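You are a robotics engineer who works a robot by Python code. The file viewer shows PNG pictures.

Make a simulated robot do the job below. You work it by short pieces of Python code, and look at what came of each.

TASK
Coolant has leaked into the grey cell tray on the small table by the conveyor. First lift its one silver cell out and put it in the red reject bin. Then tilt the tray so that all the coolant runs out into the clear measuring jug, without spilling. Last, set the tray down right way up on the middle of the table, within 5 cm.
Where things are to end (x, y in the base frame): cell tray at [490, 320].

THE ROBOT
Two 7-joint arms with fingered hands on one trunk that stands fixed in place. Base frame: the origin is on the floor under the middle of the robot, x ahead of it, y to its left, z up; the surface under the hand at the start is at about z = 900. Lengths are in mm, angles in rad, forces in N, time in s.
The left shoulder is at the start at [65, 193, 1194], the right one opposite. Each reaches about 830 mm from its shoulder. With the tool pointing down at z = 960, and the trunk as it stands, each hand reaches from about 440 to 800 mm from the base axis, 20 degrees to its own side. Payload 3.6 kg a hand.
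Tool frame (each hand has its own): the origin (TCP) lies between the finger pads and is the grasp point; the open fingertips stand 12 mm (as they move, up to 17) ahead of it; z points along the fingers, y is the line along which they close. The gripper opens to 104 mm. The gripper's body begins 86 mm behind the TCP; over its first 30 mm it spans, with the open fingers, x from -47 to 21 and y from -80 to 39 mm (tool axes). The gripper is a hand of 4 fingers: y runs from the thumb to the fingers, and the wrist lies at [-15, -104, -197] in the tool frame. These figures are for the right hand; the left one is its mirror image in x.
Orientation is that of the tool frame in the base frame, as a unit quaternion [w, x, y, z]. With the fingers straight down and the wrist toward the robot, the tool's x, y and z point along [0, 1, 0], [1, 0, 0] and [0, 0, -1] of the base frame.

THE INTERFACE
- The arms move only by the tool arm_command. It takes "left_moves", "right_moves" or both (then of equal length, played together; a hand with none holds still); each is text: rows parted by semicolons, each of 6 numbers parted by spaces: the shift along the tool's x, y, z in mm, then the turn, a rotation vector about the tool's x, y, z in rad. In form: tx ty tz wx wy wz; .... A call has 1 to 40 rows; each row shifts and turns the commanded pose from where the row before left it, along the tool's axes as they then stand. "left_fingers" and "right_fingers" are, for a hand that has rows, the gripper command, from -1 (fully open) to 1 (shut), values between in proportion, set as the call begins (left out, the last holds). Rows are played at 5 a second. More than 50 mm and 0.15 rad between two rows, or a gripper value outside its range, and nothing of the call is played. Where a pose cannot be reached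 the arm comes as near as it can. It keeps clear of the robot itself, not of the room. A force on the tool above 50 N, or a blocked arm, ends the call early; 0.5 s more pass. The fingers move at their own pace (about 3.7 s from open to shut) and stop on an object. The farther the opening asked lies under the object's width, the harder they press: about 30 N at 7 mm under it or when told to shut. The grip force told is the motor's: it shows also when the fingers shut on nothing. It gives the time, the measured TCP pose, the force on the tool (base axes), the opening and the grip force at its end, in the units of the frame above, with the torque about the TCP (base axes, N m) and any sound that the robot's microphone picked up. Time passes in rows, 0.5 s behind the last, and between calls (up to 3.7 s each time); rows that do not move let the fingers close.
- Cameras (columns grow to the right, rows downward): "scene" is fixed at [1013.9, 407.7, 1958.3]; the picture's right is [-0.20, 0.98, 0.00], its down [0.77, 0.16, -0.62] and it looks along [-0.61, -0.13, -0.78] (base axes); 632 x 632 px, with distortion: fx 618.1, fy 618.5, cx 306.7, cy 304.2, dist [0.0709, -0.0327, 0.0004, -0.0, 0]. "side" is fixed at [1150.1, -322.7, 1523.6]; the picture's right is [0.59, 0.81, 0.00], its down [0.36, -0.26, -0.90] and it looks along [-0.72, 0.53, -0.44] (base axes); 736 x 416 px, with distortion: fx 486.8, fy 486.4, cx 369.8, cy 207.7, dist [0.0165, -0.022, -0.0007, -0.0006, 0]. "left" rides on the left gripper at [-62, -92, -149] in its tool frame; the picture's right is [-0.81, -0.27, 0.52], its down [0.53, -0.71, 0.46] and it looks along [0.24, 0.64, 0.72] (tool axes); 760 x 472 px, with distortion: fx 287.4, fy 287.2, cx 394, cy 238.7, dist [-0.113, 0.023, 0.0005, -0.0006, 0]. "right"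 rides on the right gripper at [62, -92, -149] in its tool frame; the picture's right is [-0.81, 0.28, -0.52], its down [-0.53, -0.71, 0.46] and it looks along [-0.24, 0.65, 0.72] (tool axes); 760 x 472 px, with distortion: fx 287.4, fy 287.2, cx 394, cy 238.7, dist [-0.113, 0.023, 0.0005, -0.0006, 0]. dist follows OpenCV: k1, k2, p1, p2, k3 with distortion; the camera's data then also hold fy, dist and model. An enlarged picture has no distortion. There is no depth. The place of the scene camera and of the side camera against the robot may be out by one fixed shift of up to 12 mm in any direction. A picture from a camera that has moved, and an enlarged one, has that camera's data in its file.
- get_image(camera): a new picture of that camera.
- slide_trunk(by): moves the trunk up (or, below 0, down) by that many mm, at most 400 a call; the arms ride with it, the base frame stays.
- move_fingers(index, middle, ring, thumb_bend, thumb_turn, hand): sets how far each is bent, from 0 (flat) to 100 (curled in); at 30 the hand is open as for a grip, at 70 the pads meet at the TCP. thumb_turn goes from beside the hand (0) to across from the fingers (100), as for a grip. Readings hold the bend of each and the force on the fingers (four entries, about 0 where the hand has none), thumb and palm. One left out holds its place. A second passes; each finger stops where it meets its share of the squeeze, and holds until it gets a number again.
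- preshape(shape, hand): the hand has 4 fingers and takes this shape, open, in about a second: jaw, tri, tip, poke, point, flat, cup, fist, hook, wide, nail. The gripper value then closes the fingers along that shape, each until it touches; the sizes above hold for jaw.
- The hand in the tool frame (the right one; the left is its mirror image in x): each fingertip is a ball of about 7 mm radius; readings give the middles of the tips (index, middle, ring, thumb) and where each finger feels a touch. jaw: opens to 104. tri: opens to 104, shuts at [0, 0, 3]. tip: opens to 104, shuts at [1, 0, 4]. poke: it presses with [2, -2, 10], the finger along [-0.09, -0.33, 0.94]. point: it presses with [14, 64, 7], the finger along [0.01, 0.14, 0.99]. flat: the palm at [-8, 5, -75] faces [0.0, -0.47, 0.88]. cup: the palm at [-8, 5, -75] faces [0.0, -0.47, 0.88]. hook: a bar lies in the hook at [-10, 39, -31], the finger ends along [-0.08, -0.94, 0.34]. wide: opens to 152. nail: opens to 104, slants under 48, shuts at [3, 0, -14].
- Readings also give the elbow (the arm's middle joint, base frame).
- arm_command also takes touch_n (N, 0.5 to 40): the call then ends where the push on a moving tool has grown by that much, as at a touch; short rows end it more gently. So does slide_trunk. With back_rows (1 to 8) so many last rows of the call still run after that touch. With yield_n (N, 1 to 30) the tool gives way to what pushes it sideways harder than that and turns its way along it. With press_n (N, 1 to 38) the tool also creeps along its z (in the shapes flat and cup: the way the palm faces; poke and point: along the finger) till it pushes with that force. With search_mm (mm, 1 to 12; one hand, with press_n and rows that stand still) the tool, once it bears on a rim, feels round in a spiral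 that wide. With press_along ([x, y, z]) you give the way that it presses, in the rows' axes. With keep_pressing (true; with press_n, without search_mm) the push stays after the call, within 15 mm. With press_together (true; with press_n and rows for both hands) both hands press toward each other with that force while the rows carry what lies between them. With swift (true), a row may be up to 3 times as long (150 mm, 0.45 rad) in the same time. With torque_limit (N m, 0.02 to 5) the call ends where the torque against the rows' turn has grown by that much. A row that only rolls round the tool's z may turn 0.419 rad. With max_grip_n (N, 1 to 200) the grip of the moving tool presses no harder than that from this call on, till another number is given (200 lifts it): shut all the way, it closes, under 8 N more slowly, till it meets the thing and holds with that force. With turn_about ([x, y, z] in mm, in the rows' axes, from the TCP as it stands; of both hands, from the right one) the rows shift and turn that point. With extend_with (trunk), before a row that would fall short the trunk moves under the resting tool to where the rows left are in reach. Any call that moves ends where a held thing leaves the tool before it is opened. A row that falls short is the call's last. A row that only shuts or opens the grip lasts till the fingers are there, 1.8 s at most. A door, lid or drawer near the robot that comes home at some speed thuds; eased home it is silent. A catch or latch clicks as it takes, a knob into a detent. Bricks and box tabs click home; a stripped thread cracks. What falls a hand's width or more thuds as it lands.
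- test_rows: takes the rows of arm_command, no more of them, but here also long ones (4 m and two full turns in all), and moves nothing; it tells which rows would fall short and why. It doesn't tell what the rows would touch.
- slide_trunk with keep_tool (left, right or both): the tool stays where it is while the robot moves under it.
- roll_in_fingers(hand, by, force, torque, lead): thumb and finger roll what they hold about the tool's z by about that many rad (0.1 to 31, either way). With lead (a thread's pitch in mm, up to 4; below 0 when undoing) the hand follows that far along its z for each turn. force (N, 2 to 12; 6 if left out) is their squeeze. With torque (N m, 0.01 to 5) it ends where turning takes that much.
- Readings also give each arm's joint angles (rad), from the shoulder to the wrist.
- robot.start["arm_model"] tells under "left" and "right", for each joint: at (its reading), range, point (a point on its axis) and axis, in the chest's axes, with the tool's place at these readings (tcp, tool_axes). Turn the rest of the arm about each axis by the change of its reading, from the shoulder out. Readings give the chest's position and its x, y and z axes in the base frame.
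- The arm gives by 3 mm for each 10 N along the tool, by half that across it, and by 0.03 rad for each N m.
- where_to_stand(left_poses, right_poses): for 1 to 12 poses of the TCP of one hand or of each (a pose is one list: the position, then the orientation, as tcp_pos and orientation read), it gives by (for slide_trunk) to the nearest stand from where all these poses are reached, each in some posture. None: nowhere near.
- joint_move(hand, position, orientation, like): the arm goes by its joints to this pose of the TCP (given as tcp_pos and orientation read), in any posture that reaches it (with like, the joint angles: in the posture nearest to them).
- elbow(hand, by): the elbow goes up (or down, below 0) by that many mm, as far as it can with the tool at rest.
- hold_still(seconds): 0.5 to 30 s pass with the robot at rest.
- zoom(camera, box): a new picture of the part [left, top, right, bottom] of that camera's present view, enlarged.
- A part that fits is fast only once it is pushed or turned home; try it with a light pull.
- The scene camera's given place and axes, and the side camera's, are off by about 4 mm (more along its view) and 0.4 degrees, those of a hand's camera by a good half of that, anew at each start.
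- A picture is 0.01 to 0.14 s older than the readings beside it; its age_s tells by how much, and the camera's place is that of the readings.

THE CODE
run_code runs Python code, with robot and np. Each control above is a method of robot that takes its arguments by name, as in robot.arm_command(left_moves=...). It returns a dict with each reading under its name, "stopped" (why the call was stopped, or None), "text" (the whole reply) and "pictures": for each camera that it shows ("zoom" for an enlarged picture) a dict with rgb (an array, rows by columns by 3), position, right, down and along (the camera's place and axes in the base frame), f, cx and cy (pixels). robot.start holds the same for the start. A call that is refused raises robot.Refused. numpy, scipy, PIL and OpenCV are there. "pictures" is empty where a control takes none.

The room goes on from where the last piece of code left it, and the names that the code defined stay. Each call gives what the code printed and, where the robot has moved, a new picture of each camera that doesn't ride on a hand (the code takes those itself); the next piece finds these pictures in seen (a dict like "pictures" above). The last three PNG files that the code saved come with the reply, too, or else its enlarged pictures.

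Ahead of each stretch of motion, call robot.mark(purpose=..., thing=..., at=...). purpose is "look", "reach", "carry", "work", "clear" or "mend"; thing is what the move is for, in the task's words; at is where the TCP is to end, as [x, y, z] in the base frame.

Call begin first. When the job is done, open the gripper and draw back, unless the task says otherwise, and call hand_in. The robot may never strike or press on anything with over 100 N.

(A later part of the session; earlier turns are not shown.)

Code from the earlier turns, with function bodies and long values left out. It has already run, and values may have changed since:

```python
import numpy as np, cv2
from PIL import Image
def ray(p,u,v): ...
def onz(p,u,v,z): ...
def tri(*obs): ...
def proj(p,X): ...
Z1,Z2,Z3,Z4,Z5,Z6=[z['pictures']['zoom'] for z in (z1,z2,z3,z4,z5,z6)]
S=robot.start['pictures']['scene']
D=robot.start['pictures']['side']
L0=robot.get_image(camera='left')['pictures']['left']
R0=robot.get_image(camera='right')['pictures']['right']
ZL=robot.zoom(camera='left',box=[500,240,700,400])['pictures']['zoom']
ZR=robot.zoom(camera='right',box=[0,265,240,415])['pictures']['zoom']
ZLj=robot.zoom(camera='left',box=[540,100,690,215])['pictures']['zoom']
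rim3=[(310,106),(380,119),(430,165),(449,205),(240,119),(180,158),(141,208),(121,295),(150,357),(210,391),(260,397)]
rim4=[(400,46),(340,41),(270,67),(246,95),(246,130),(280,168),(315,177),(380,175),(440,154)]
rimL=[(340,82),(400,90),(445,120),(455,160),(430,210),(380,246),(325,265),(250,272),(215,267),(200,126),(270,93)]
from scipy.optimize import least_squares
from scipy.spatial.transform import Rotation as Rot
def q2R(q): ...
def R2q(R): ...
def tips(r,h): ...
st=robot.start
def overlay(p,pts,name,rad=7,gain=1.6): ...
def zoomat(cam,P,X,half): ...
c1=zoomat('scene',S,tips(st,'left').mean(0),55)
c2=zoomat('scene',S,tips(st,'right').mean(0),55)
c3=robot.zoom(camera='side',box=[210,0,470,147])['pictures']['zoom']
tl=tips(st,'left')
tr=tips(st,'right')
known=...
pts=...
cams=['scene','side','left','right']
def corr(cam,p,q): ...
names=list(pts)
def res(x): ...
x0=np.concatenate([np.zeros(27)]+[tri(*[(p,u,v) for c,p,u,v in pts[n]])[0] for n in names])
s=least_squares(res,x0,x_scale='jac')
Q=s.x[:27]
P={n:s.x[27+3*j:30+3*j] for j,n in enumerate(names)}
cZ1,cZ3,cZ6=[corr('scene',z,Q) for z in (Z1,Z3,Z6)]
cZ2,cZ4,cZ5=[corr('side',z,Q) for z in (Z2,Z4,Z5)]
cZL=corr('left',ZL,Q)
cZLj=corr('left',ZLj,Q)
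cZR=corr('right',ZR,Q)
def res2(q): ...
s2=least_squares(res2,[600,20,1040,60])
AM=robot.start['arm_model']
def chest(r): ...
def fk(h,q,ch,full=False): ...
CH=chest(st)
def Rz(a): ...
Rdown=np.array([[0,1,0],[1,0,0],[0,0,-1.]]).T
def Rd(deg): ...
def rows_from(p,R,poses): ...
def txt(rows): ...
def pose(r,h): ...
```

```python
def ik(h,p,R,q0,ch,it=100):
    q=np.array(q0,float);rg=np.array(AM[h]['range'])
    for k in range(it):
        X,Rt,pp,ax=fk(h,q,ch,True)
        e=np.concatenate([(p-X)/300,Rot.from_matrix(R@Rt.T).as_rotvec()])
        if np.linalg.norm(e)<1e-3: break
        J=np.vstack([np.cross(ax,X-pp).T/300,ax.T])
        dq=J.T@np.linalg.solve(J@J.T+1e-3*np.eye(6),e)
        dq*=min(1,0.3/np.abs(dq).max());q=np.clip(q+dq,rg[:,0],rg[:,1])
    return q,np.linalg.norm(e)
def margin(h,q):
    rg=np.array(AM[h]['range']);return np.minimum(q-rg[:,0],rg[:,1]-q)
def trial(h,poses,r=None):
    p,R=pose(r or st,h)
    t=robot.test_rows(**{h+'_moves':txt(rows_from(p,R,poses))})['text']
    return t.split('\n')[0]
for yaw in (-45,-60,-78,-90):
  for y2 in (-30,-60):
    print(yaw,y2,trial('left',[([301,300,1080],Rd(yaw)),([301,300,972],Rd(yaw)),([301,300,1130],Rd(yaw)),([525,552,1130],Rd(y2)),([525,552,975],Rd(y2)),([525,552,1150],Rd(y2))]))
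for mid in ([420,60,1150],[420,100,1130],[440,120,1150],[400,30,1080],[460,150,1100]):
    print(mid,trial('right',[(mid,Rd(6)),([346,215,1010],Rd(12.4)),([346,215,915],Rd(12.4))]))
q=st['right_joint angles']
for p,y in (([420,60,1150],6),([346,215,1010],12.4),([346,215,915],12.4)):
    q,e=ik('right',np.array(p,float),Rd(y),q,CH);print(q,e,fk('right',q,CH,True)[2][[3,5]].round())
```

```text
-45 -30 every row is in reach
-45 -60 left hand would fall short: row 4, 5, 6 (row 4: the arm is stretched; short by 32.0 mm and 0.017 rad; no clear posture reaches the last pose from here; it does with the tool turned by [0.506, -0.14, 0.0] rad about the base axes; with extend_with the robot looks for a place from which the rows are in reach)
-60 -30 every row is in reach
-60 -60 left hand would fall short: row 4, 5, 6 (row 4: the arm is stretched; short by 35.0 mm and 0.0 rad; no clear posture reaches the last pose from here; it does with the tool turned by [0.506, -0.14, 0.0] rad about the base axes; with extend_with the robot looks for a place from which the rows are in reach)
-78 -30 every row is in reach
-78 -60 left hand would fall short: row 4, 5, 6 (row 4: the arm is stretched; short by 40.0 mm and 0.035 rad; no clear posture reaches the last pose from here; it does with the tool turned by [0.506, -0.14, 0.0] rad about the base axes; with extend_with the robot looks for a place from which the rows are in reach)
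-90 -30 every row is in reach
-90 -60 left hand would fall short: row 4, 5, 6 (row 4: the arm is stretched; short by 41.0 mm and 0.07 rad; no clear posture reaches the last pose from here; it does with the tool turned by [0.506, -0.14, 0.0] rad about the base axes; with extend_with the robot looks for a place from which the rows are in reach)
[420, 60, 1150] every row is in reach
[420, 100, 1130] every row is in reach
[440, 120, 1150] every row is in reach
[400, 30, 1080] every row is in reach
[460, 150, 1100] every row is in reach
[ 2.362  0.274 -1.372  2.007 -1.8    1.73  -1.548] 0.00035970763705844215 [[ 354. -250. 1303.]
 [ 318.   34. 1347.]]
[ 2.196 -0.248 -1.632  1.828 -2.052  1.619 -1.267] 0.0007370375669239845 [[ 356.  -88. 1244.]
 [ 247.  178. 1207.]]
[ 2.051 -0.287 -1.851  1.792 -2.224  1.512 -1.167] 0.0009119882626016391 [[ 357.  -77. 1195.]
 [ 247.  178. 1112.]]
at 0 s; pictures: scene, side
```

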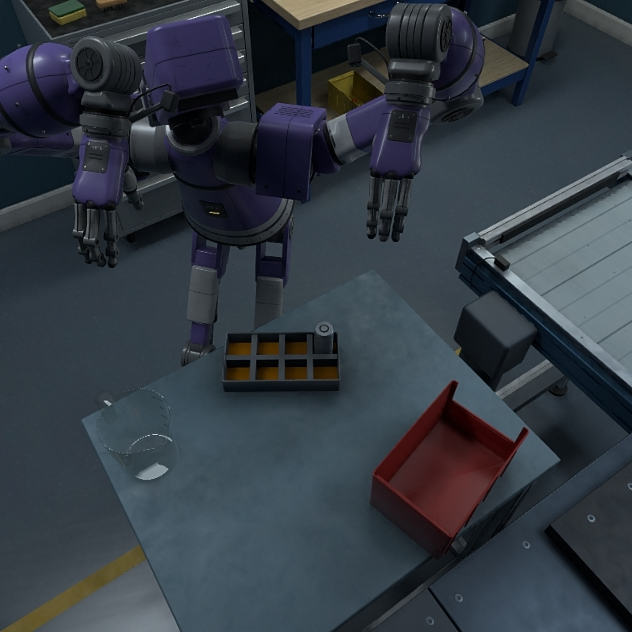

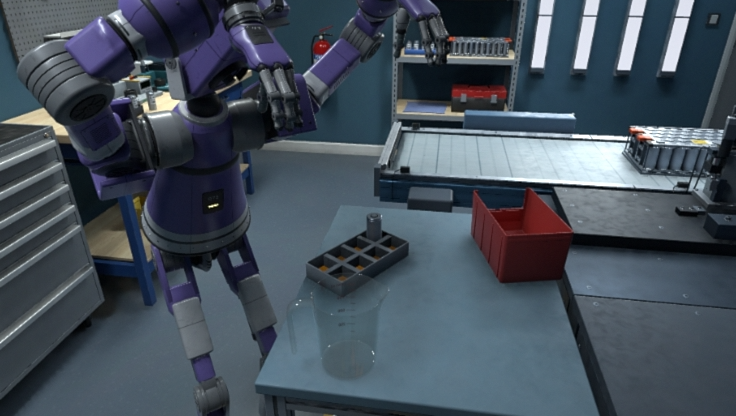

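```python
JUG=np.array([584.2,33.5]);ZRIM=1044
def pourpose(lip_tool,psi,alpha,th,lip):
    # alpha>0: towards fingers' side corner; alpha<0: thumb side
    R0=Rd(psi);da=np.radians(psi-90+alpha);d=np.array([np.cos(da),np.sin(da),0])
    R=Rot.from_rotvec(np.cross([0,0,1],d)*np.radians(th)).as_matrix()@R0
    return np.array(lip)-R@lip_tool,R
pre=[([420,100,1130],Rd(6)),([346,223,1010],Rd(12.4)),([346,223,915],Rd(12.4)),([360,223,1000],Rd(12.4)),([440,200,1070],Rd(12.4))]
for nm,lt,al,psis in (('A',[-113,-57,-22],-35,(12,25,35,50)),('A',[-113,-57,-22],-45,(25,35,50)),('B',[-113,57,-22],35,(12,0,-15,-30))):
  for psi in psis:
    ps=pre+[pourpose(np.array(lt),psi,al,th,[*JUG,z]) for th,z in ((0,1100),(20,1090),(40,1080),(60,1075),(80,1075),(95,1075),(105,1075),(115,1075),(60,1080),(0,1100))]+[([490,320,1000],Rd(35)),([490,320,915],Rd(35))]
    print(nm,al,psi,trial('right',ps))
    q=st['right_joint angles']
    for i,(p,R) in enumerate(ps):
        q,e=ik('right',np.array(p,float),R,q,CH)
        if i in (5,11): print('   ',q,round(e,3),fk('right',q,CH,True)[2][[3,5]].round().tolist(),np.round(p))
```

```text
A -35 12 right hand would fall short: row 16, 17 (row 16: joint 2 at its end (1 is at the shoulder); short by 18.0 mm and 0.035 rad; no clear posture reaches the last pose from here; it does with the tool turned by [0.209, 0.157, 0.0] rad about the base axes; with extend_with the robot looks for a place from which the rows are in reach)
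    [ 2.209 -0.121 -1.588  0.993 -1.918  1.25  -2.164] 0.0 [[366.0, -126.0, 1251.0], [517.0, 120.0, 1275.0]] [ 616.  156. 1078.]
    [ 0.866  0.11  -0.405  1.934 -2.858  0.113 -1.877] 0.0 [[215.0, -216.0, 920.0], [425.0, -98.0, 1081.0]] [ 563.   30. 1202.]
A -35 25 right hand would fall short: row 16, 17 (row 16: joint 2 at its end (1 is at the shoulder); short by 14.0 mm and 0.017 rad; no clear posture reaches the last pose from here; it does with the tool turned by [0.209, 0.157, 0.0] rad about the base axes; with extend_with the robot looks for a place from which the rows are in reach)
    [ 2.2   -0.024 -1.562  1.178 -1.878  1.189 -2.293] 0.0 [[371.0, -156.0, 1250.0], [500.0, 102.0, 1275.0]] [ 588.  160. 1078.]
    [ 1.044  0.377 -0.583  1.821 -2.862 -0.078 -1.483] 0.001 [[250.0, -293.0, 963.0], [459.0, -130.0, 1081.0]] [ 564.   26. 1202.]
A -35 35 right hand would fall short: row 16, 17 (row 16: joint 2 at its end (1 is at the shoulder); short by 21.0 mm and 0.0 rad; no clear posture reaches the last pose from here; it does with the tool turned by [0.209, 0.157, 0.0] rad about the base axes; with extend_with the robot looks for a place from which the rows are in reach)
    [ 2.191  0.045 -1.542  1.295 -1.83   1.143 -2.42 ] 0.0 [[374.0, -177.0, 1248.0], [489.0, 87.0, 1275.0]] [ 566.  159. 1078.]
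    [ 1.619  0.699 -1.376  1.695 -1.843 -0.603 -1.965] 0.0 [[304.0, -371.0, 1099.0], [489.0, -150.0, 1081.0]] [ 566.   22. 1202.]
A -35 50 right hand would fall short: row 10, 11, 12, 13, 14, 16, 17 (row 10: joint 7 at its end (1 is at the shoulder); short by 10.0 mm and 0.087 rad; no clear posture reaches the last pose from here; it does with the tool turned by [0.209, 0.157, 0.0] rad about the base axes; with extend_with the robot looks for a place from which the rows are in reach)
    [ 2.171  0.142 -1.511  1.431 -1.722  1.087 -2.656] 0.0 [[374.0, -208.0, 1243.0], [479.0, 60.0, 1275.0]] [ 534.  150. 1078.]
    [ 1.139 -0.321  0.326  1.445 -1.568  1.282 -3.002] 0.143 [[276.0, -103.0, 981.0], [540.0, -168.0, 1081.0]] [ 570.   18. 1202.]
A -45 25 right hand would fall short: row 16, 17 (row 16: joint 2 at its end (1 is at the shoulder); short by 14.0 mm and 0.017 rad; no clear posture reaches the last pose from here; it does with the tool turned by [0.209, 0.157, 0.0] rad about the base axes; with extend_with the robot looks for a place from which the rows are in reach)
    [ 2.2   -0.024 -1.562  1.178 -1.878  1.189 -2.293] 0.0 [[371.0, -156.0, 1250.0], [500.0, 102.0, 1275.0]] [ 588.  160. 1078.]
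    [ 0.876  0.194 -0.48   1.907 -2.862 -0.069 -1.928] 0.001 [[216.0, -240.0, 924.0], [426.0, -99.0, 1064.0]] [ 544.   38. 1197.]
A -45 35 right hand would fall short: row 16, 17 (row 16: joint 2 at its end (1 is at the shoulder); short by 17.0 mm and 0.0 rad; no clear posture reaches the last pose from here; it does with the tool turned by [0.209, 0.157, 0.0] rad about the base axes; with extend_with the robot looks for a place from which the rows are in reach)
    [ 2.191  0.045 -1.542  1.295 -1.83   1.143 -2.42 ] 0.0 [[374.0, -177.0, 1248.0], [489.0, 87.0, 1275.0]] [ 566.  159. 1078.]
    [ 1.001  0.366 -0.591  1.824 -2.852 -0.21  -1.67 ] 0.0 [[241.0, -289.0, 954.0], [452.0, -124.0, 1064.0]] [ 543.   31. 1197.]
A -45 50 right hand would fall short: row 10, 11, 12, 13, 14, 16, 17 (row 10: joint 7 at its end (1 is at the shoulder); short by 23.0 mm and 0.192 rad; no clear posture reaches the last pose from here; it does with the tool turned by [0.209, 0.157, 0.0] rad about the base axes; with extend_with the robot looks for a place from which the rows are in reach)
    [ 2.171  0.142 -1.511  1.431 -1.722  1.087 -2.656] 0.0 [[374.0, -208.0, 1243.0], [479.0, 60.0, 1275.0]] [ 534.  150. 1078.]
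    [ 1.    -0.401  0.315  1.626 -1.557  1.196 -3.002] 0.37 [[240.0, -79.0, 961.0], [499.0, -156.0, 1064.0]] [ 546.   20. 1197.]
B 35 12 right hand would fall short: row 11, 12, 13, 14, 16, 17 (row 11: the arm is stretched; short by 9.0 mm and 0.07 rad; no clear posture reaches the last pose from here; it does with the tool turned by [0.209, 0.157, 0.0] rad about the base axes; with extend_with the robot looks for a place from which the rows are in reach)
    [ 2.266  0.089 -1.584  1.634 -1.961  1.423 -1.758] 0.001 [[369.0, -191.0, 1270.0], [406.0, 96.0, 1275.0]] [ 505.  132. 1078.]
    [ 2.002 -0.006 -0.884  0.083 -0.807  1.794 -2.487] 0.073 [[377.0, -168.0, 1207.0], [667.0, -170.0, 1198.0]] [ 605.   39. 1202.]
B 35 0 right hand would fall short: row 16, 17 (row 16: joint 2 at its end (1 is at the shoulder); short by 17.0 mm and 0.052 rad; no clear posture reaches the last pose from here; it does with the tool turned by [0.209, 0.157, 0.0] rad about the base axes; with extend_with the robot looks for a place from which the rows are in reach)
    [ 2.274 -0.035 -1.606  1.444 -1.96   1.503 -1.642] 0.001 [[366.0, -153.0, 1271.0], [422.0, 131.0, 1275.0]] [ 527.  146. 1078.]
    [ 1.779  0.253 -0.805  0.752 -0.877  1.394 -2.202] 0.0 [[368.0, -250.0, 1140.0], [645.0, -185.0, 1197.0]] [ 605.   35. 1202.]
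B 35 -15 right hand would fall short: row 16, 17 (row 16: joint 2 at its end (1 is at the shoulder); short by 17.0 mm and 0.087 rad; no clear posture reaches the last pose from here; it does with the tool turned by [0.209, 0.157, 0.0] rad about the base axes; with extend_with the robot looks for a place from which the rows are in reach)
    [ 2.272 -0.198 -1.635  1.135 -1.947  1.582 -1.559] 0.0 [[356.0, -103.0, 1267.0], [454.0, 170.0, 1275.0]] [ 558.  157. 1078.]
    [ 1.605  0.44  -0.758  1.251 -1.055  1.013 -1.904] 0.0 [[340.0, -307.0, 1096.0], [586.0, -194.0, 1197.0]] [ 605.   29. 1202.]
B 35 -30 right hand would fall short: row 6, 15, 16, 17 (row 6: the arm would meet the robot's body; short by 10.0 mm and 0.052 rad; no clear posture reaches the last pose from here; it does with the tool turned by [0.209, 0.157, 0.0] rad about the base axes; with extend_with the robot looks for a place from which the rows are in reach)
    [ 2.244 -0.401 -1.655  0.669 -1.956  1.632 -1.577] 0.025 [[335.0, -44.0, 1253.0], [498.0, 194.0, 1276.0]] [ 591.  160. 1078.]
    [ 1.55   0.599 -0.84   1.591 -1.344  0.663 -1.507] 0.001 [[314.0, -351.0, 1089.0], [527.0, -186.0, 1197.0]] [ 603.   24. 1202.]
at 0 s; pictures: scene, side
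```

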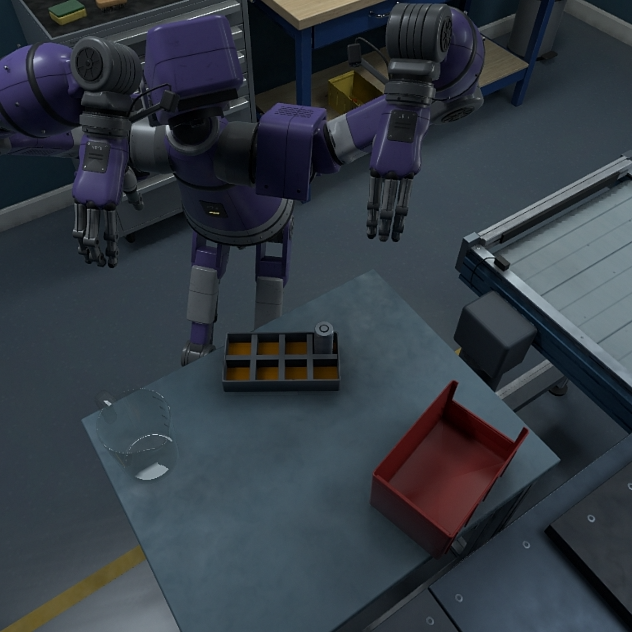

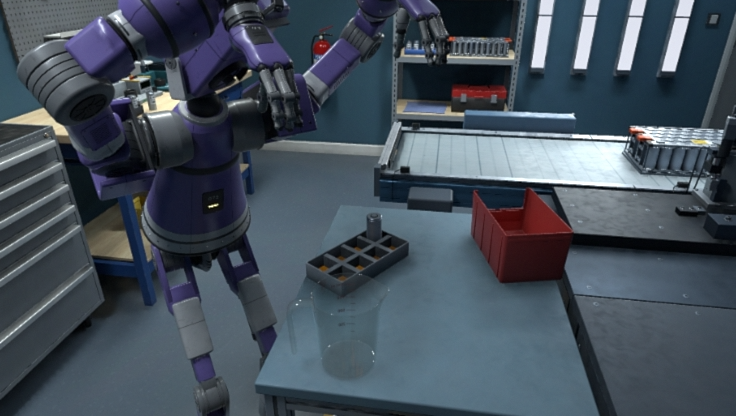

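```python
base=pre+[pourpose(np.array([-113,57,-22]),-10,35,th,[*JUG,z]) for th,z in ((0,1100),(50,1080),(105,1075),(50,1080))]
for yaw in (25,38,45,60):
    for xy in ((490,320),(495,310),(492,300),(490,290)):
        print(yaw,xy,trial('right',base+[([500,230,1050],Rd(yaw)),([*xy,950],Rd(yaw)),([*xy,915],Rd(yaw))])[:130])
    print(robot.where_to_stand(right_poses=[[490,320,915]+R2q(Rd(yaw))])['text'])
```

```text
25 (490, 320) right hand would fall short: row 11, 12 (row 11: joint 2 at its end (1 is at the shoulder); short by 32.0 mm and 0.0 rad; no clear
25 (495, 310) right hand would fall short: row 11, 12 (row 11: joint 2 at its end (1 is at the shoulder); short by 20.0 mm and 0.0 rad; no clear
25 (492, 300) right hand would fall short: row 11, 12 (row 11: joint 2 at its end (1 is at the shoulder); short by 4.0 mm and 0.0 rad; the last 
25 (490, 290) every row is in reach
by: None
38 (490, 320) right hand would fall short: row 11, 12 (row 11: joint 2 at its end (1 is at the shoulder); short by 11.0 mm and 0.0 rad; no clear
38 (495, 310) right hand would fall short: row 12 (row 12: joint 2 at its end (1 is at the shoulder); short by 9.0 mm and 0.0 rad; the last pose
38 (492, 300) every row is in reach
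38 (490, 290) every row is in reach
by: None
45 (490, 320) right hand would fall short: row 11, 12 (row 11: joint 2 at its end (1 is at the shoulder); short by 4.0 mm and 0.0 rad; the last 
45 (495, 310) every row is in reach
45 (492, 300) every row is in reach
45 (490, 290) every row is in reach
by: -100.0
60 (490, 320) every row is in reach
60 (495, 310) every row is in reach
60 (492, 300) every row is in reach
60 (490, 290) every row is in reach
by: -100.0
at 0 s; pictures: scene, side
```

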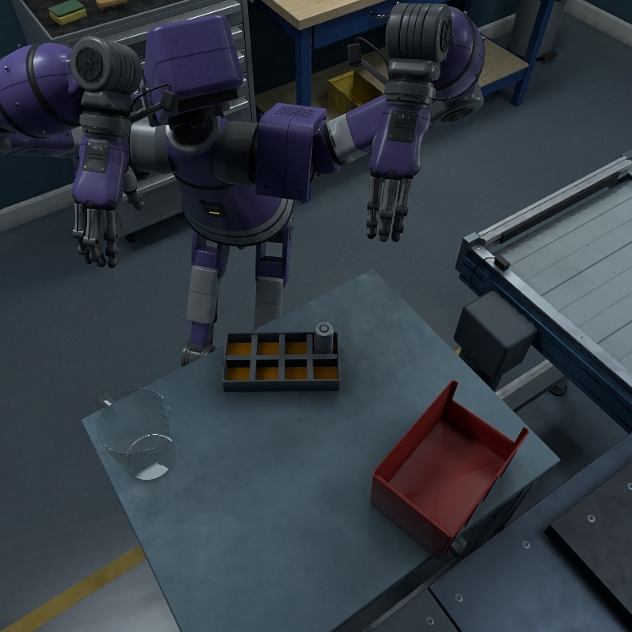

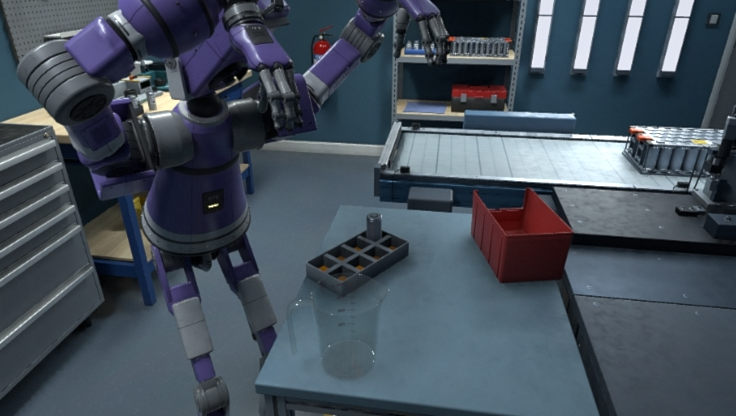

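```python
from scipy.interpolate import PchipInterpolator
def path(p0,R0,wps,step=35,rstep=0.10,ramp=3,ramp_end=None):
    """smooth path through the waypoints, eased at both ends"""
    if ramp_end is None: ramp_end=ramp
    Ps=np.array([p0]+[w[0] for w in wps],float);Rs=[R0]+[w[1] for w in wps]
    rv=np.array([Rot.from_matrix(R@R0.T).as_rotvec() for R in Rs])
    d=np.maximum(np.linalg.norm(np.diff(Ps,axis=0),axis=1)/step,np.linalg.norm(np.diff(rv,axis=0),axis=1)/rstep)
    s=np.concatenate([[0],np.cumsum(np.maximum(d,1e-6))]);f=PchipInterpolator(s,np.hstack([Ps,rv]))
    n=1
    while True:
        i=np.arange(n);v=np.minimum(1,np.minimum((i+1)/(ramp+1),(n-i)/(ramp_end+1)))
        if v.sum()>=s[-1]: break
        n+=1
    ss=np.cumsum(v)/v.sum()*s[-1]
    return [(x[:3],Rot.from_rotvec(x[3:]).as_matrix()@R0) for x in f(ss)]
last=st
def show(r,h):
    print('t',r['time'],'stopped',r['stopped'])
    for k in ('tcp_pos','orientation','force','moment','grip_width','gripper_force','bend','finger forces','fingertips','joint angles','elbow'): print('  ',k,r[h+'_'+k])
    extra=[l for l in r['text'].split('\n') if not l.startswith(('left_','right_','time','chest','trunk'))]+[l for l in r['text'].split('\n') if 'touch' in l]
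    print('  chest',r['chest position'],extra)
def run(h,poses,fingers=None,check=True,**kw):
    global last
    p,R=pose(last,h);t=txt(rows_from(p,R,poses))
    if check:
        c=robot.test_rows(**{h+'_moves':t})['text']
        if not c.startswith('every row'): raise RuntimeError(c)
    a={h+'_moves':t}
    if fingers is not None: a[h+'_fingers']=fingers
    last=robot.arm_command(**a,**kw);show(last,h);return last
def go(h,wps,fingers=None,step=35,rstep=0.10,ramp=3,ramp_end=None,check=True,**kw):
    p,R=pose(last,h);return run(h,path(p,R,wps,step,rstep,ramp,ramp_end),fingers,check,**kw)
wp=[([303,312,1130],Rd(-52)),([301,300,1030],Rd(-55))]
c=trial('left',path(*pose(st,'left'),wp));print(c)
assert c.startswith('every')
robot.mark(purpose='reach',thing='silver cell',at=[301,300,972])
last=robot.preshape(shape='tri',hand='left')
go('left',wp,fingers=-0.4)
L1=robot.get_image(camera='left')['pictures']['left']
overlay(corr('left',L1,Q),[P['cell']],'L1.png',rad=18,gain=1.3)
a=zoomat('left',L1,P['cell'],70);overlay(corr('left',a,Q),[P['cell']],'L1z.png',rad=18,gain=1.3)
b=zoomat('side',D,P['cell']+[0,0,30],55);overlay(corr('side',b,Q),tips(last,'left'),'D1z.png',gain=1.3)
```

```text
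every row is in reach
t 4.3 stopped None
   tcp_pos [299.8, 300.0, 1030.4]
   orientation [0.002, 0.954, 0.3, 0.0]
   force [0.1, 0.5, -0.4]
   moment [0.02, 0.02, 0.0]
   grip_width 75.2
   gripper_force 0.0
   bend [42.0, 42.0, 95.0, 41.0, 99.0]
   finger forces [0.1, 0.0, 0.0, 0.0, 0.1, 0.1]
   fingertips [[-9.2, 42.9, 4.6], [7.9, 43.4, 4.5], [24.7, -6.9, -56.7], [-0.7, -44.7, 2.6]]
   joint angles [0.223, 0.965, 0.791, 2.379, 1.759, -1.733, -0.374]
   elbow [49.3, 461.6, 1036.0]
  chest [47.2, -0.1, 1203.3] ["left joints allow a turn about the tool's z of: [3.142, -0.349]"]
at 4 s; pictures: scene, side, L1.png, L1z.png, D1z.png
```

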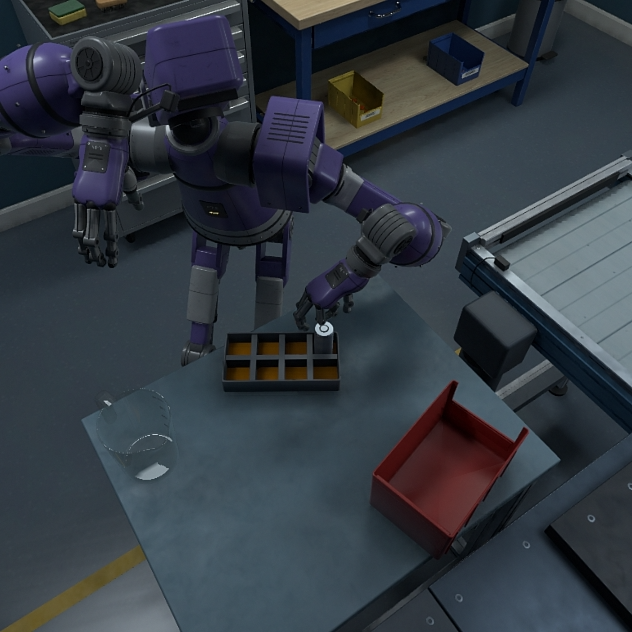

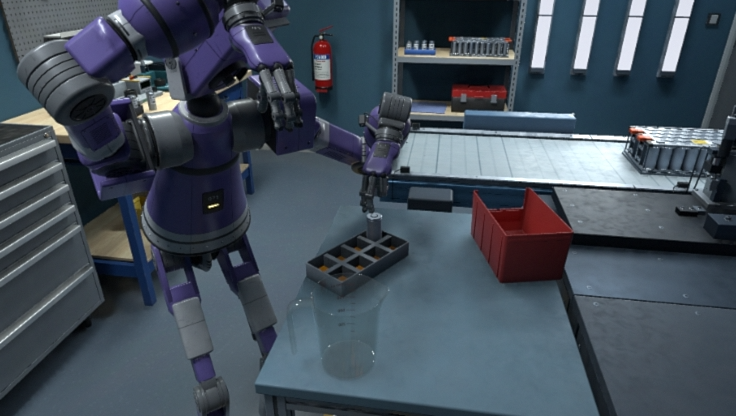

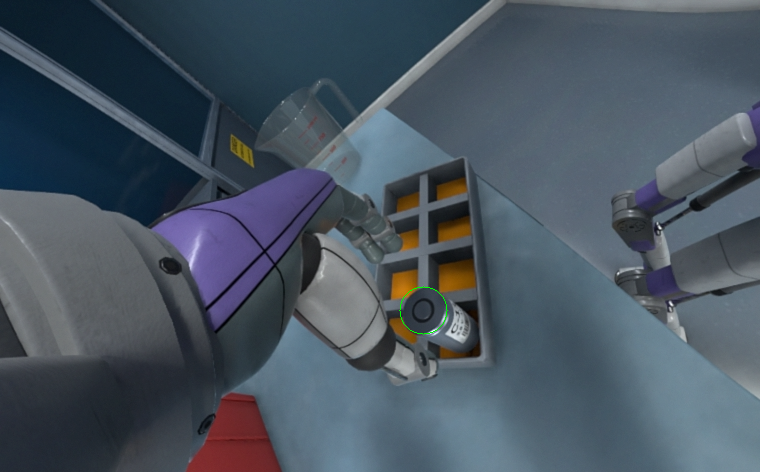

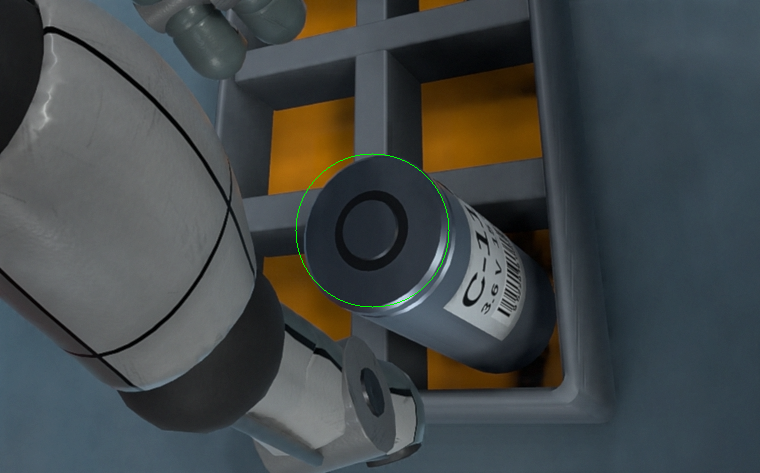

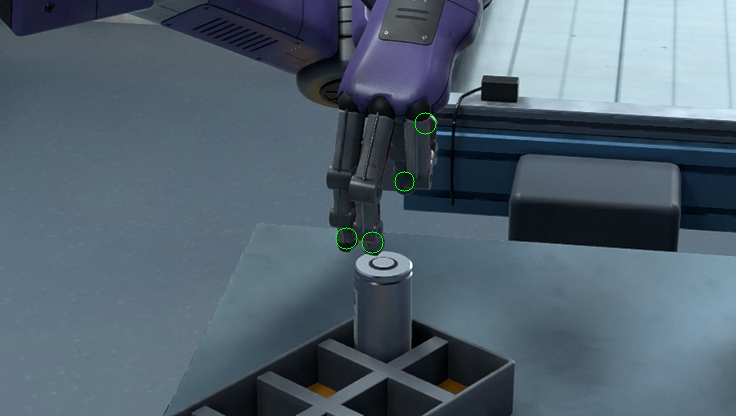

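```python
L1t=robot.zoom(camera='left',box=[340,140,530,260])['pictures']['zoom']
L1j=robot.zoom(camera='left',box=[220,65,400,185])['pictures']['zoom']
L1e=a
go('left',[([301,299.6,974],Rd(-55))],step=20,ramp=2)
p,R=pose(last,'left')
run('left',[(p,R)],fingers=1,max_grip_n=15)
L2=robot.get_image(camera='left')
print(L2.keys())
a=zoomat('left',L2['pictures']['left'],P['cell'],90);Image.fromarray(a['rgb']).save('a.png')
b=zoomat('scene',S,P['cell']+[0,0,10],55);Image.fromarray(b['rgb']).save('b.png')
```

```text
t 5.7 stopped None
   tcp_pos [302.1, 299.8, 973.2]
   orientation [-0.001, 0.954, 0.299, 0.001]
   force [0.4, 0.8, -0.3]
   moment [0.01, -0.02, 0.0]
   grip_width 75.2
   gripper_force 0.1
   bend [42.0, 42.0, 95.0, 41.0, 99.0]
   finger forces [0.1, 0.0, 0.1, 0.0, 0.1, 0.0]
   fingertips [[-9.2, 42.9, 4.6], [7.9, 43.4, 4.5], [24.7, -6.9, -56.7], [-0.7, -44.7, 2.6]]
   joint angles [0.124, 0.841, 0.719, 2.379, 1.593, -1.684, -0.511]
   elbow [23.8, 437.2, 1003.8]
  chest [47.1, -0.1, 1203.3] ["left joints allow a turn about the tool's z of: [3.316, -0.349]"]
t 8.4 stopped None
   tcp_pos [301.9, 301.1, 973.2]
   orientation [-0.002, 0.953, 0.301, 0.001]
   force [-0.3, -0.9, -0.3]
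   moment [-0.01, 0.0, -0.03]
   grip_width 28.7
   gripper_force 15.3
   bend [59.0, 60.0, 99.0, 57.0, 100.0]
   finger forces [7.6, 6.3, 0.0, 0.0, 13.5, 0.0]
   fingertips [[-8.4, 21.4, 3.7], [9.4, 20.1, 3.8], [25.1, -7.2, -61.0], [0.0, -24.3, 3.2]]
   joint angles [0.124, 0.841, 0.719, 2.379, 1.592, -1.682, -0.513]
   elbow [23.2, 440.1, 1002.1]
  chest [47.2, -0.1, 1203.3] ["left joints allow a turn about the tool's z of: [3.316, -0.349]", 'left_touch: [[-7.1, 17.4, 4.3], [6.7, 15.3, 3.7], -, [0.1, -19.1, 2.7]]']
dict_keys(['stopped', 'text', 'taken', 'pictures'])
at 8 s; pictures: scene, side, a.png, b.png
```

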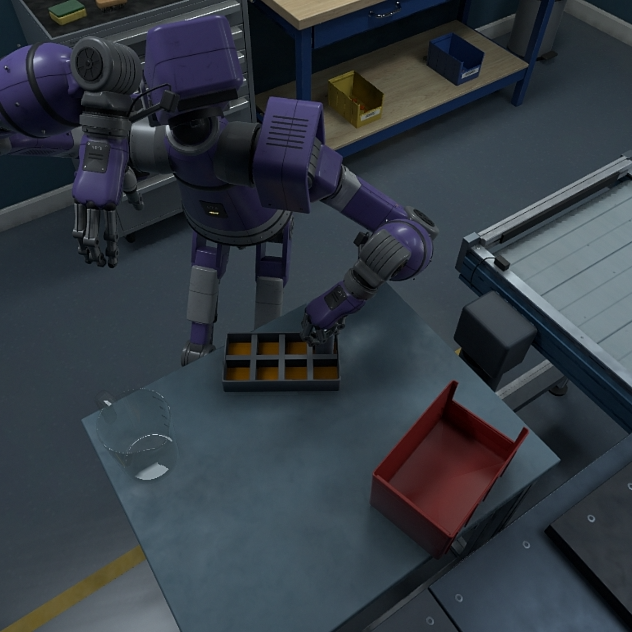

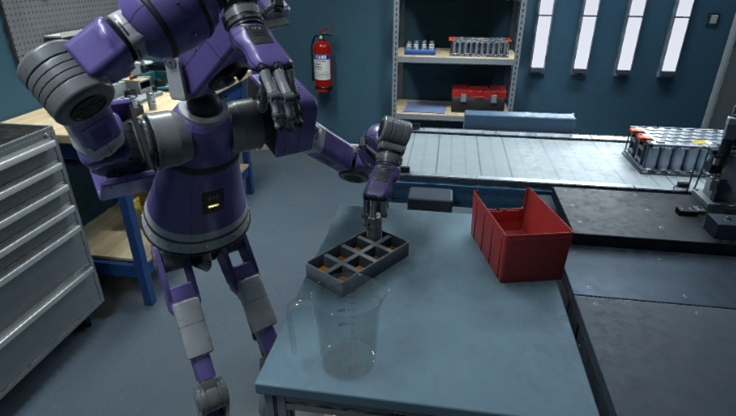

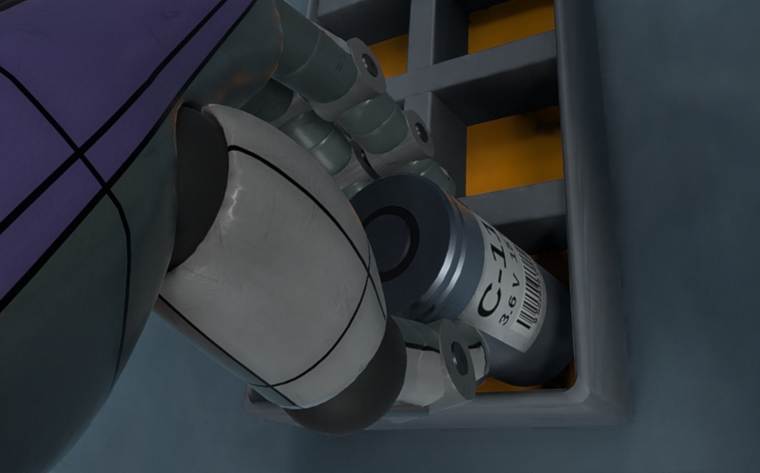

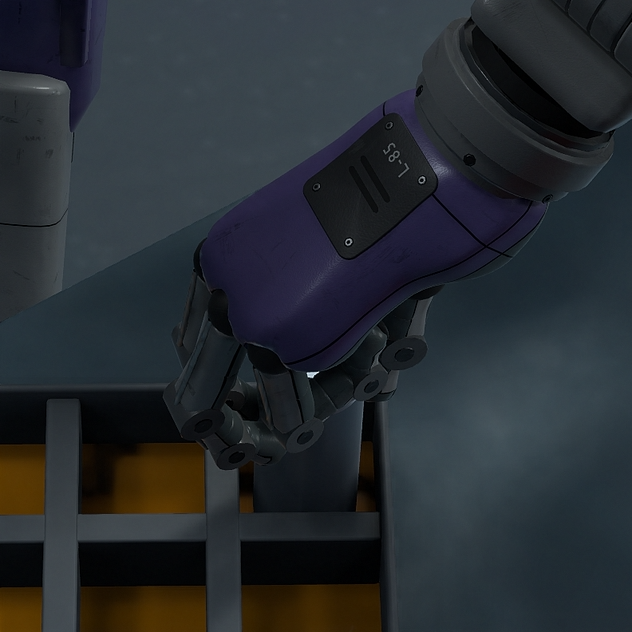

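```python
wp=[([302,301,1035],Rd(-55)),([335,335,1115],Rd(-52)),([430,450,1132],Rd(-38)),([515,548,1120],Rd(-30)),([520,555,1060],Rd(-30)),([520,555,988],Rd(-30))]
pp=path(*pose(last,'left'),wp,step=28,ramp=4,ramp_end=3);print(len(pp),np.array([x[0] for x in pp]).round())
robot.mark(purpose='carry',thing='silver cell',at=[520,555,974])
run('left',pp)
L3=robot.get_image(camera='left')['pictures']['left'];Image.fromarray(L3['rgb']).save('a.png')
b=robot.zoom(camera='scene',box=[355,370,555,570])['pictures']['zoom'];Image.fromarray(b['rgb']).save('b.png')
T1=robot.zoom(camera='scene',box=[210,290,360,440])['pictures']['zoom'];Image.fromarray(T1['rgb']).save('c.png')
```

```text
24 [[ 302.  301.  979.]
 [ 302.  301.  991.]
 [ 302.  301. 1007.]
 [ 302.  301. 1029.]
 [ 305.  304. 1057.]
 [ 314.  313. 1086.]
 [ 327.  327. 1108.]
 [ 340.  341. 1117.]
 [ 356.  359. 1122.]
 [ 373.  380. 1126.]
 [ 392.  404. 1129.]
 [ 411.  428. 1131.]
 [ 430.  450. 1132.]
 [ 450.  473. 1131.]
 [ 473.  499. 1130.]
 [ 494.  523. 1127.]
 [ 509.  541. 1123.]
 [ 516.  549. 1117.]
 [ 519.  554. 1090.]
 [ 520.  555. 1057.]
 [ 520.  555. 1030.]
 [ 520.  555. 1009.]
 [ 520.  555.  995.]
 [ 520.  555.  988.]]
t 11.9 stopped stopped in row 16 (left hand): the held thing left the tool; the commanded pose is now the measured one
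   tcp_pos [481.1, 507.2, 1127.2]
   orientation [0.003, 0.879, 0.477, -0.002]
   force [0.8, -0.5, -0.3]
   moment [-0.03, -0.01, -0.01]
   grip_width 7.2
   gripper_force 0.1
   bend [67.0, 68.0, 95.0, 67.0, 100.0]
   finger forces [0.0, 0.0, 0.0, 0.1, 0.0, 0.0]
   fingertips [[-8.8, 11.5, 4.0], [8.9, 10.4, 4.0], [25.2, -6.9, -54.8], [0.1, -12.6, 3.2]]
   joint angles [0.026, 1.866, 0.492, 1.199, 2.279, -1.265, -0.84]
   elbow [129.5, 487.1, 1276.4]
  chest [47.1, -0.2, 1203.3] ["left joints allow a turn about the tool's z of: [0.698, -3.316]", 'heard: thud', 'stopped in row 16 (left hand): the held thing left the tool; the commanded pose is now the measured one']
at 12 s; pictures: scene, side, a.png, b.png, c.png
```

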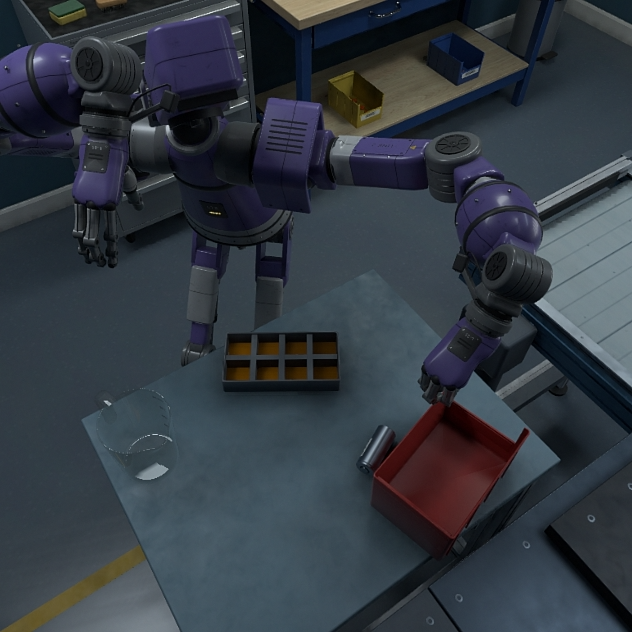

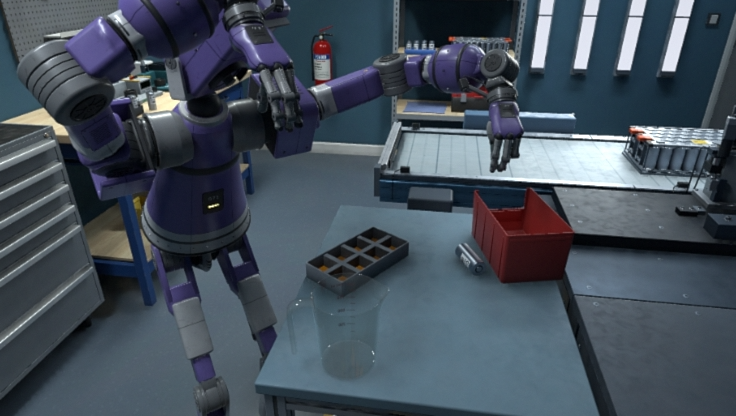

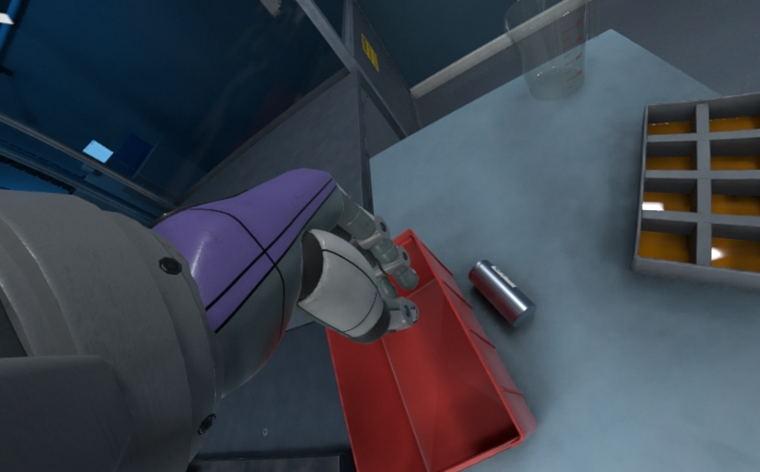

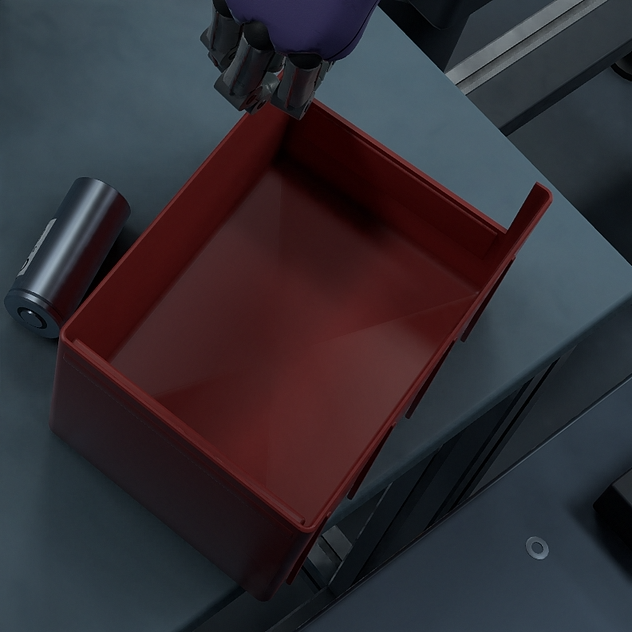

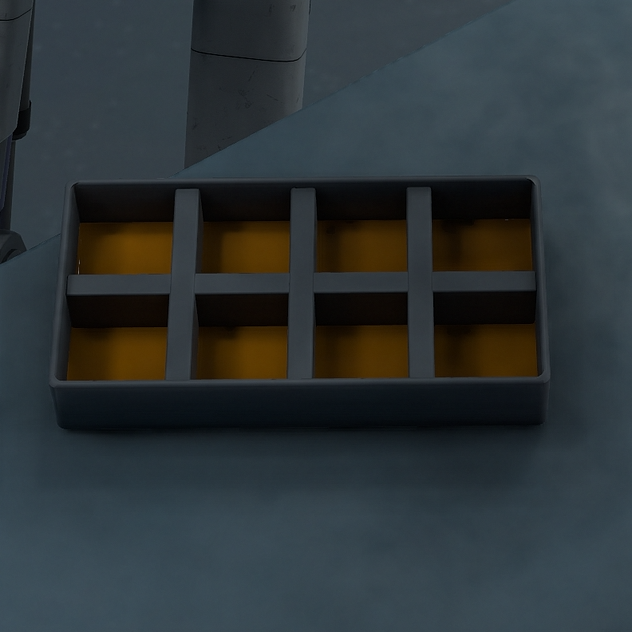

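```python
C1=robot.zoom(camera='scene',box=[325,395,435,505])['pictures']['zoom']
C2=robot.zoom(camera='side',box=[410,220,540,294])['pictures']['zoom']
C3=robot.zoom(camera='left',box=[420,240,590,346])['pictures']['zoom']
```

```text
at 12 s; pictures: 099_zoom.png, 100_zoom.png, 101_zoom.png
```

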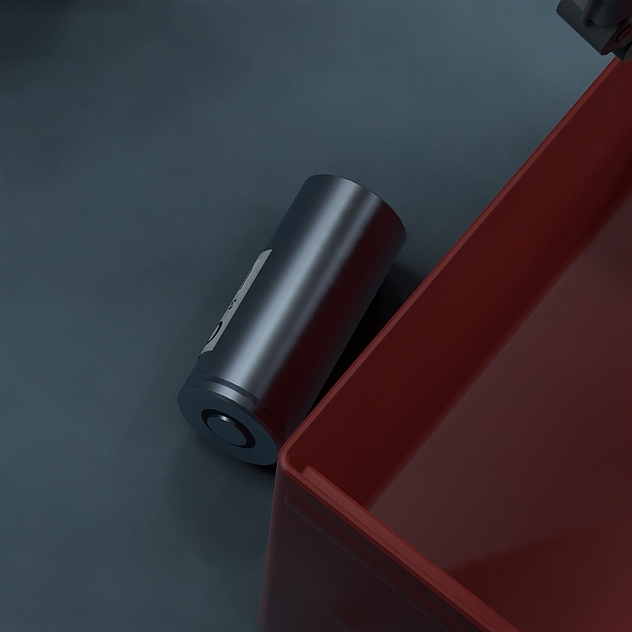

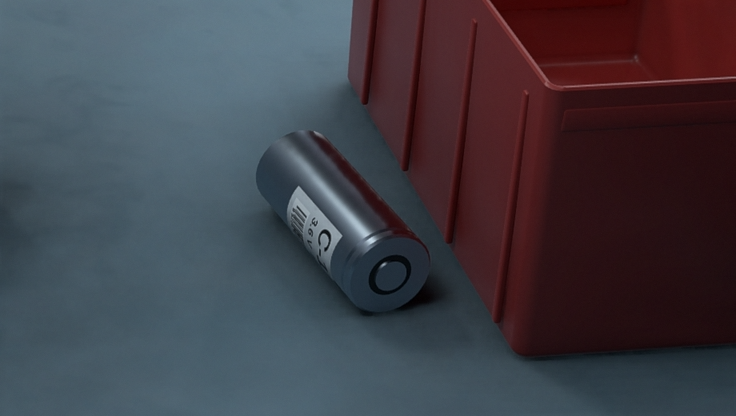

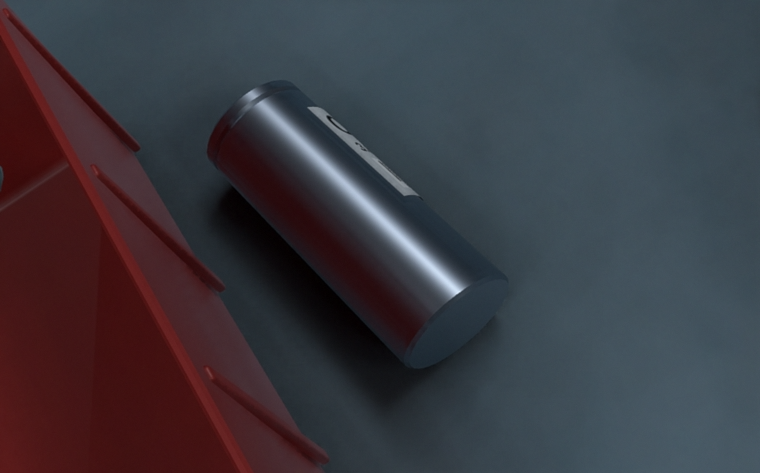

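```python
cC1=corr('scene',C1,Q);cC2=corr('side',C2,Q);cC3=corr('left',C3,Q)
top=tri((cC1,228,428),(cC2,390,274));print(top)
print(onz(cC3,250,125,916))
bot=onz(cC3,459,322,916);print(bot,onz(cC1,353,213,916),onz(cC2,295,168,916))
b1n=tri((cC1,277,461),(cC2,551,89));print('b1',b1n)
cL3=corr('left',L3,Q)
print('bin rim',onz(cL3,411,230,1023),onz(cL3,526,438,1023))
print('ribs',onz(cC3,139,151,900),onz(cC3,224,291,900),onz(cC3,329,462,900))
print('ribs',tri((cC3,138,150),(cC2,496,321)),tri((cC3,223,290),(cC2,450,241)),tri((cC3,328,461),(cC2,405,169)))
print('ribs top',tri((cC3,7,11),(cC2,526,92)),tri((cC3,96,167),(cC2,475,21)))
n=np.array([0.505,0.863,0]);print(n@top[0],n@bot,n@b1n[0])
for X in (top[0],bot): print(proj(cL3,X),proj(corr('scene',b,Q),X))
```

```text
(array([538.339, 418.935, 918.328]), [0.27879949949955557, 0.2787994994995005])
[538.822 419.153 916.   ]
[456.992 447.453 916.   ] [456.371 447.865 916.   ] [455.662 450.095 916.   ]
b1 (array([ 592.194,  432.331, 1024.015]), [0.003944806379536117, 0.003944806379538209])
bin rim [ 589.778  433.148 1023.   ] [ 389.625  546.145 1023.   ]
ribs [577.968 440.197 900.   ] [526.147 469.677 900.   ] [474.306 498.831 900.   ]
ribs (array([575.122, 441.514, 906.79 ]), [0.47264627574665385, 0.47264627574664253]) (array([524.45 , 470.848, 906.895]), [0.9509534611025658, 0.9509534611026054]) (array([473.461, 499.471, 906.664]), [0.8864801691575285, 0.8864801691575409])
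ribs top (array([ 575.167,  439.76 , 1012.229]), [0.5481853992137771, 0.5481853992137877]) (array([ 524.742,  468.535, 1011.945]), [0.6376614761068538, 0.6376614761068901])
633.402491530676 616.9329473677321 672.1598059940288
[[479.381 268.943]] [[ 32.148 317.806]]
[[526.626 315.122]] [[100.429 199.072]]
at 12 s; pictures: none, as the robot has not moved
```

```python
def onplane_tool(pic,u,v,p,R,x):
    o,d=ray(pic,u,v);o=R.T@(o-p);d=R.T@d;return o+d*(x-o[0])/d[0]
def rectify(pic,p,R,x,name,yr=(-110,110),zr=(-140,30),k=4,gain=1.5):
    ys=np.arange(yr[0],yr[1],1/k);zs=np.arange(zr[0],zr[1],1/k)
    Y,Zz=np.meshgrid(ys,zs);X=np.stack([np.full(Y.size,x),Y.ravel(),Zz.ravel()],1)@R.T+p
    uv=proj(pic,X).astype(np.float32)
    im=cv2.remap(pic['rgb'],uv[:,0].reshape(Y.shape),uv[:,1].reshape(Y.shape),cv2.INTER_LINEAR)
    im=np.clip(im*float(gain),0,255).astype(np.uint8)
    for y in range(yr[0]//20*20+20,yr[1],20):
        cv2.line(im,(int((y-yr[0])*k),0),(int((y-yr[0])*k),im.shape[0]),(0,160,0),1);cv2.putText(im,str(y),(int((y-yr[0])*k)+2,12),0,0.4,(255,255,0))
    for z in range(zr[0]//20*20+20,zr[1],20):
        cv2.line(im,(0,int((z-zr[0])*k)),(im.shape[1],int((z-zr[0])*k)),(0,160,0),1);cv2.putText(im,str(z),(2,int((z-zr[0])*k)-2),0,0.4,(255,255,0))
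    Image.fromarray(im).save(name)
pr,Rr=pose(last,'right');pl,Rl=pose(last,'left')
h1=corr('side',zoomat('side',D,pr+[0,0,50],50),Q);rectify(h1,pr,Rr,-31,'a.png')
rectify(h1,pr,Rr,0,'b.png')
h2=corr('scene',zoomat('scene',S,pl+[0,0,50],60),Q);rectify(h2,pl,Rl,9,'c.png')
```

```text
at 12 s; pictures: a.png, b.png, c.png
```

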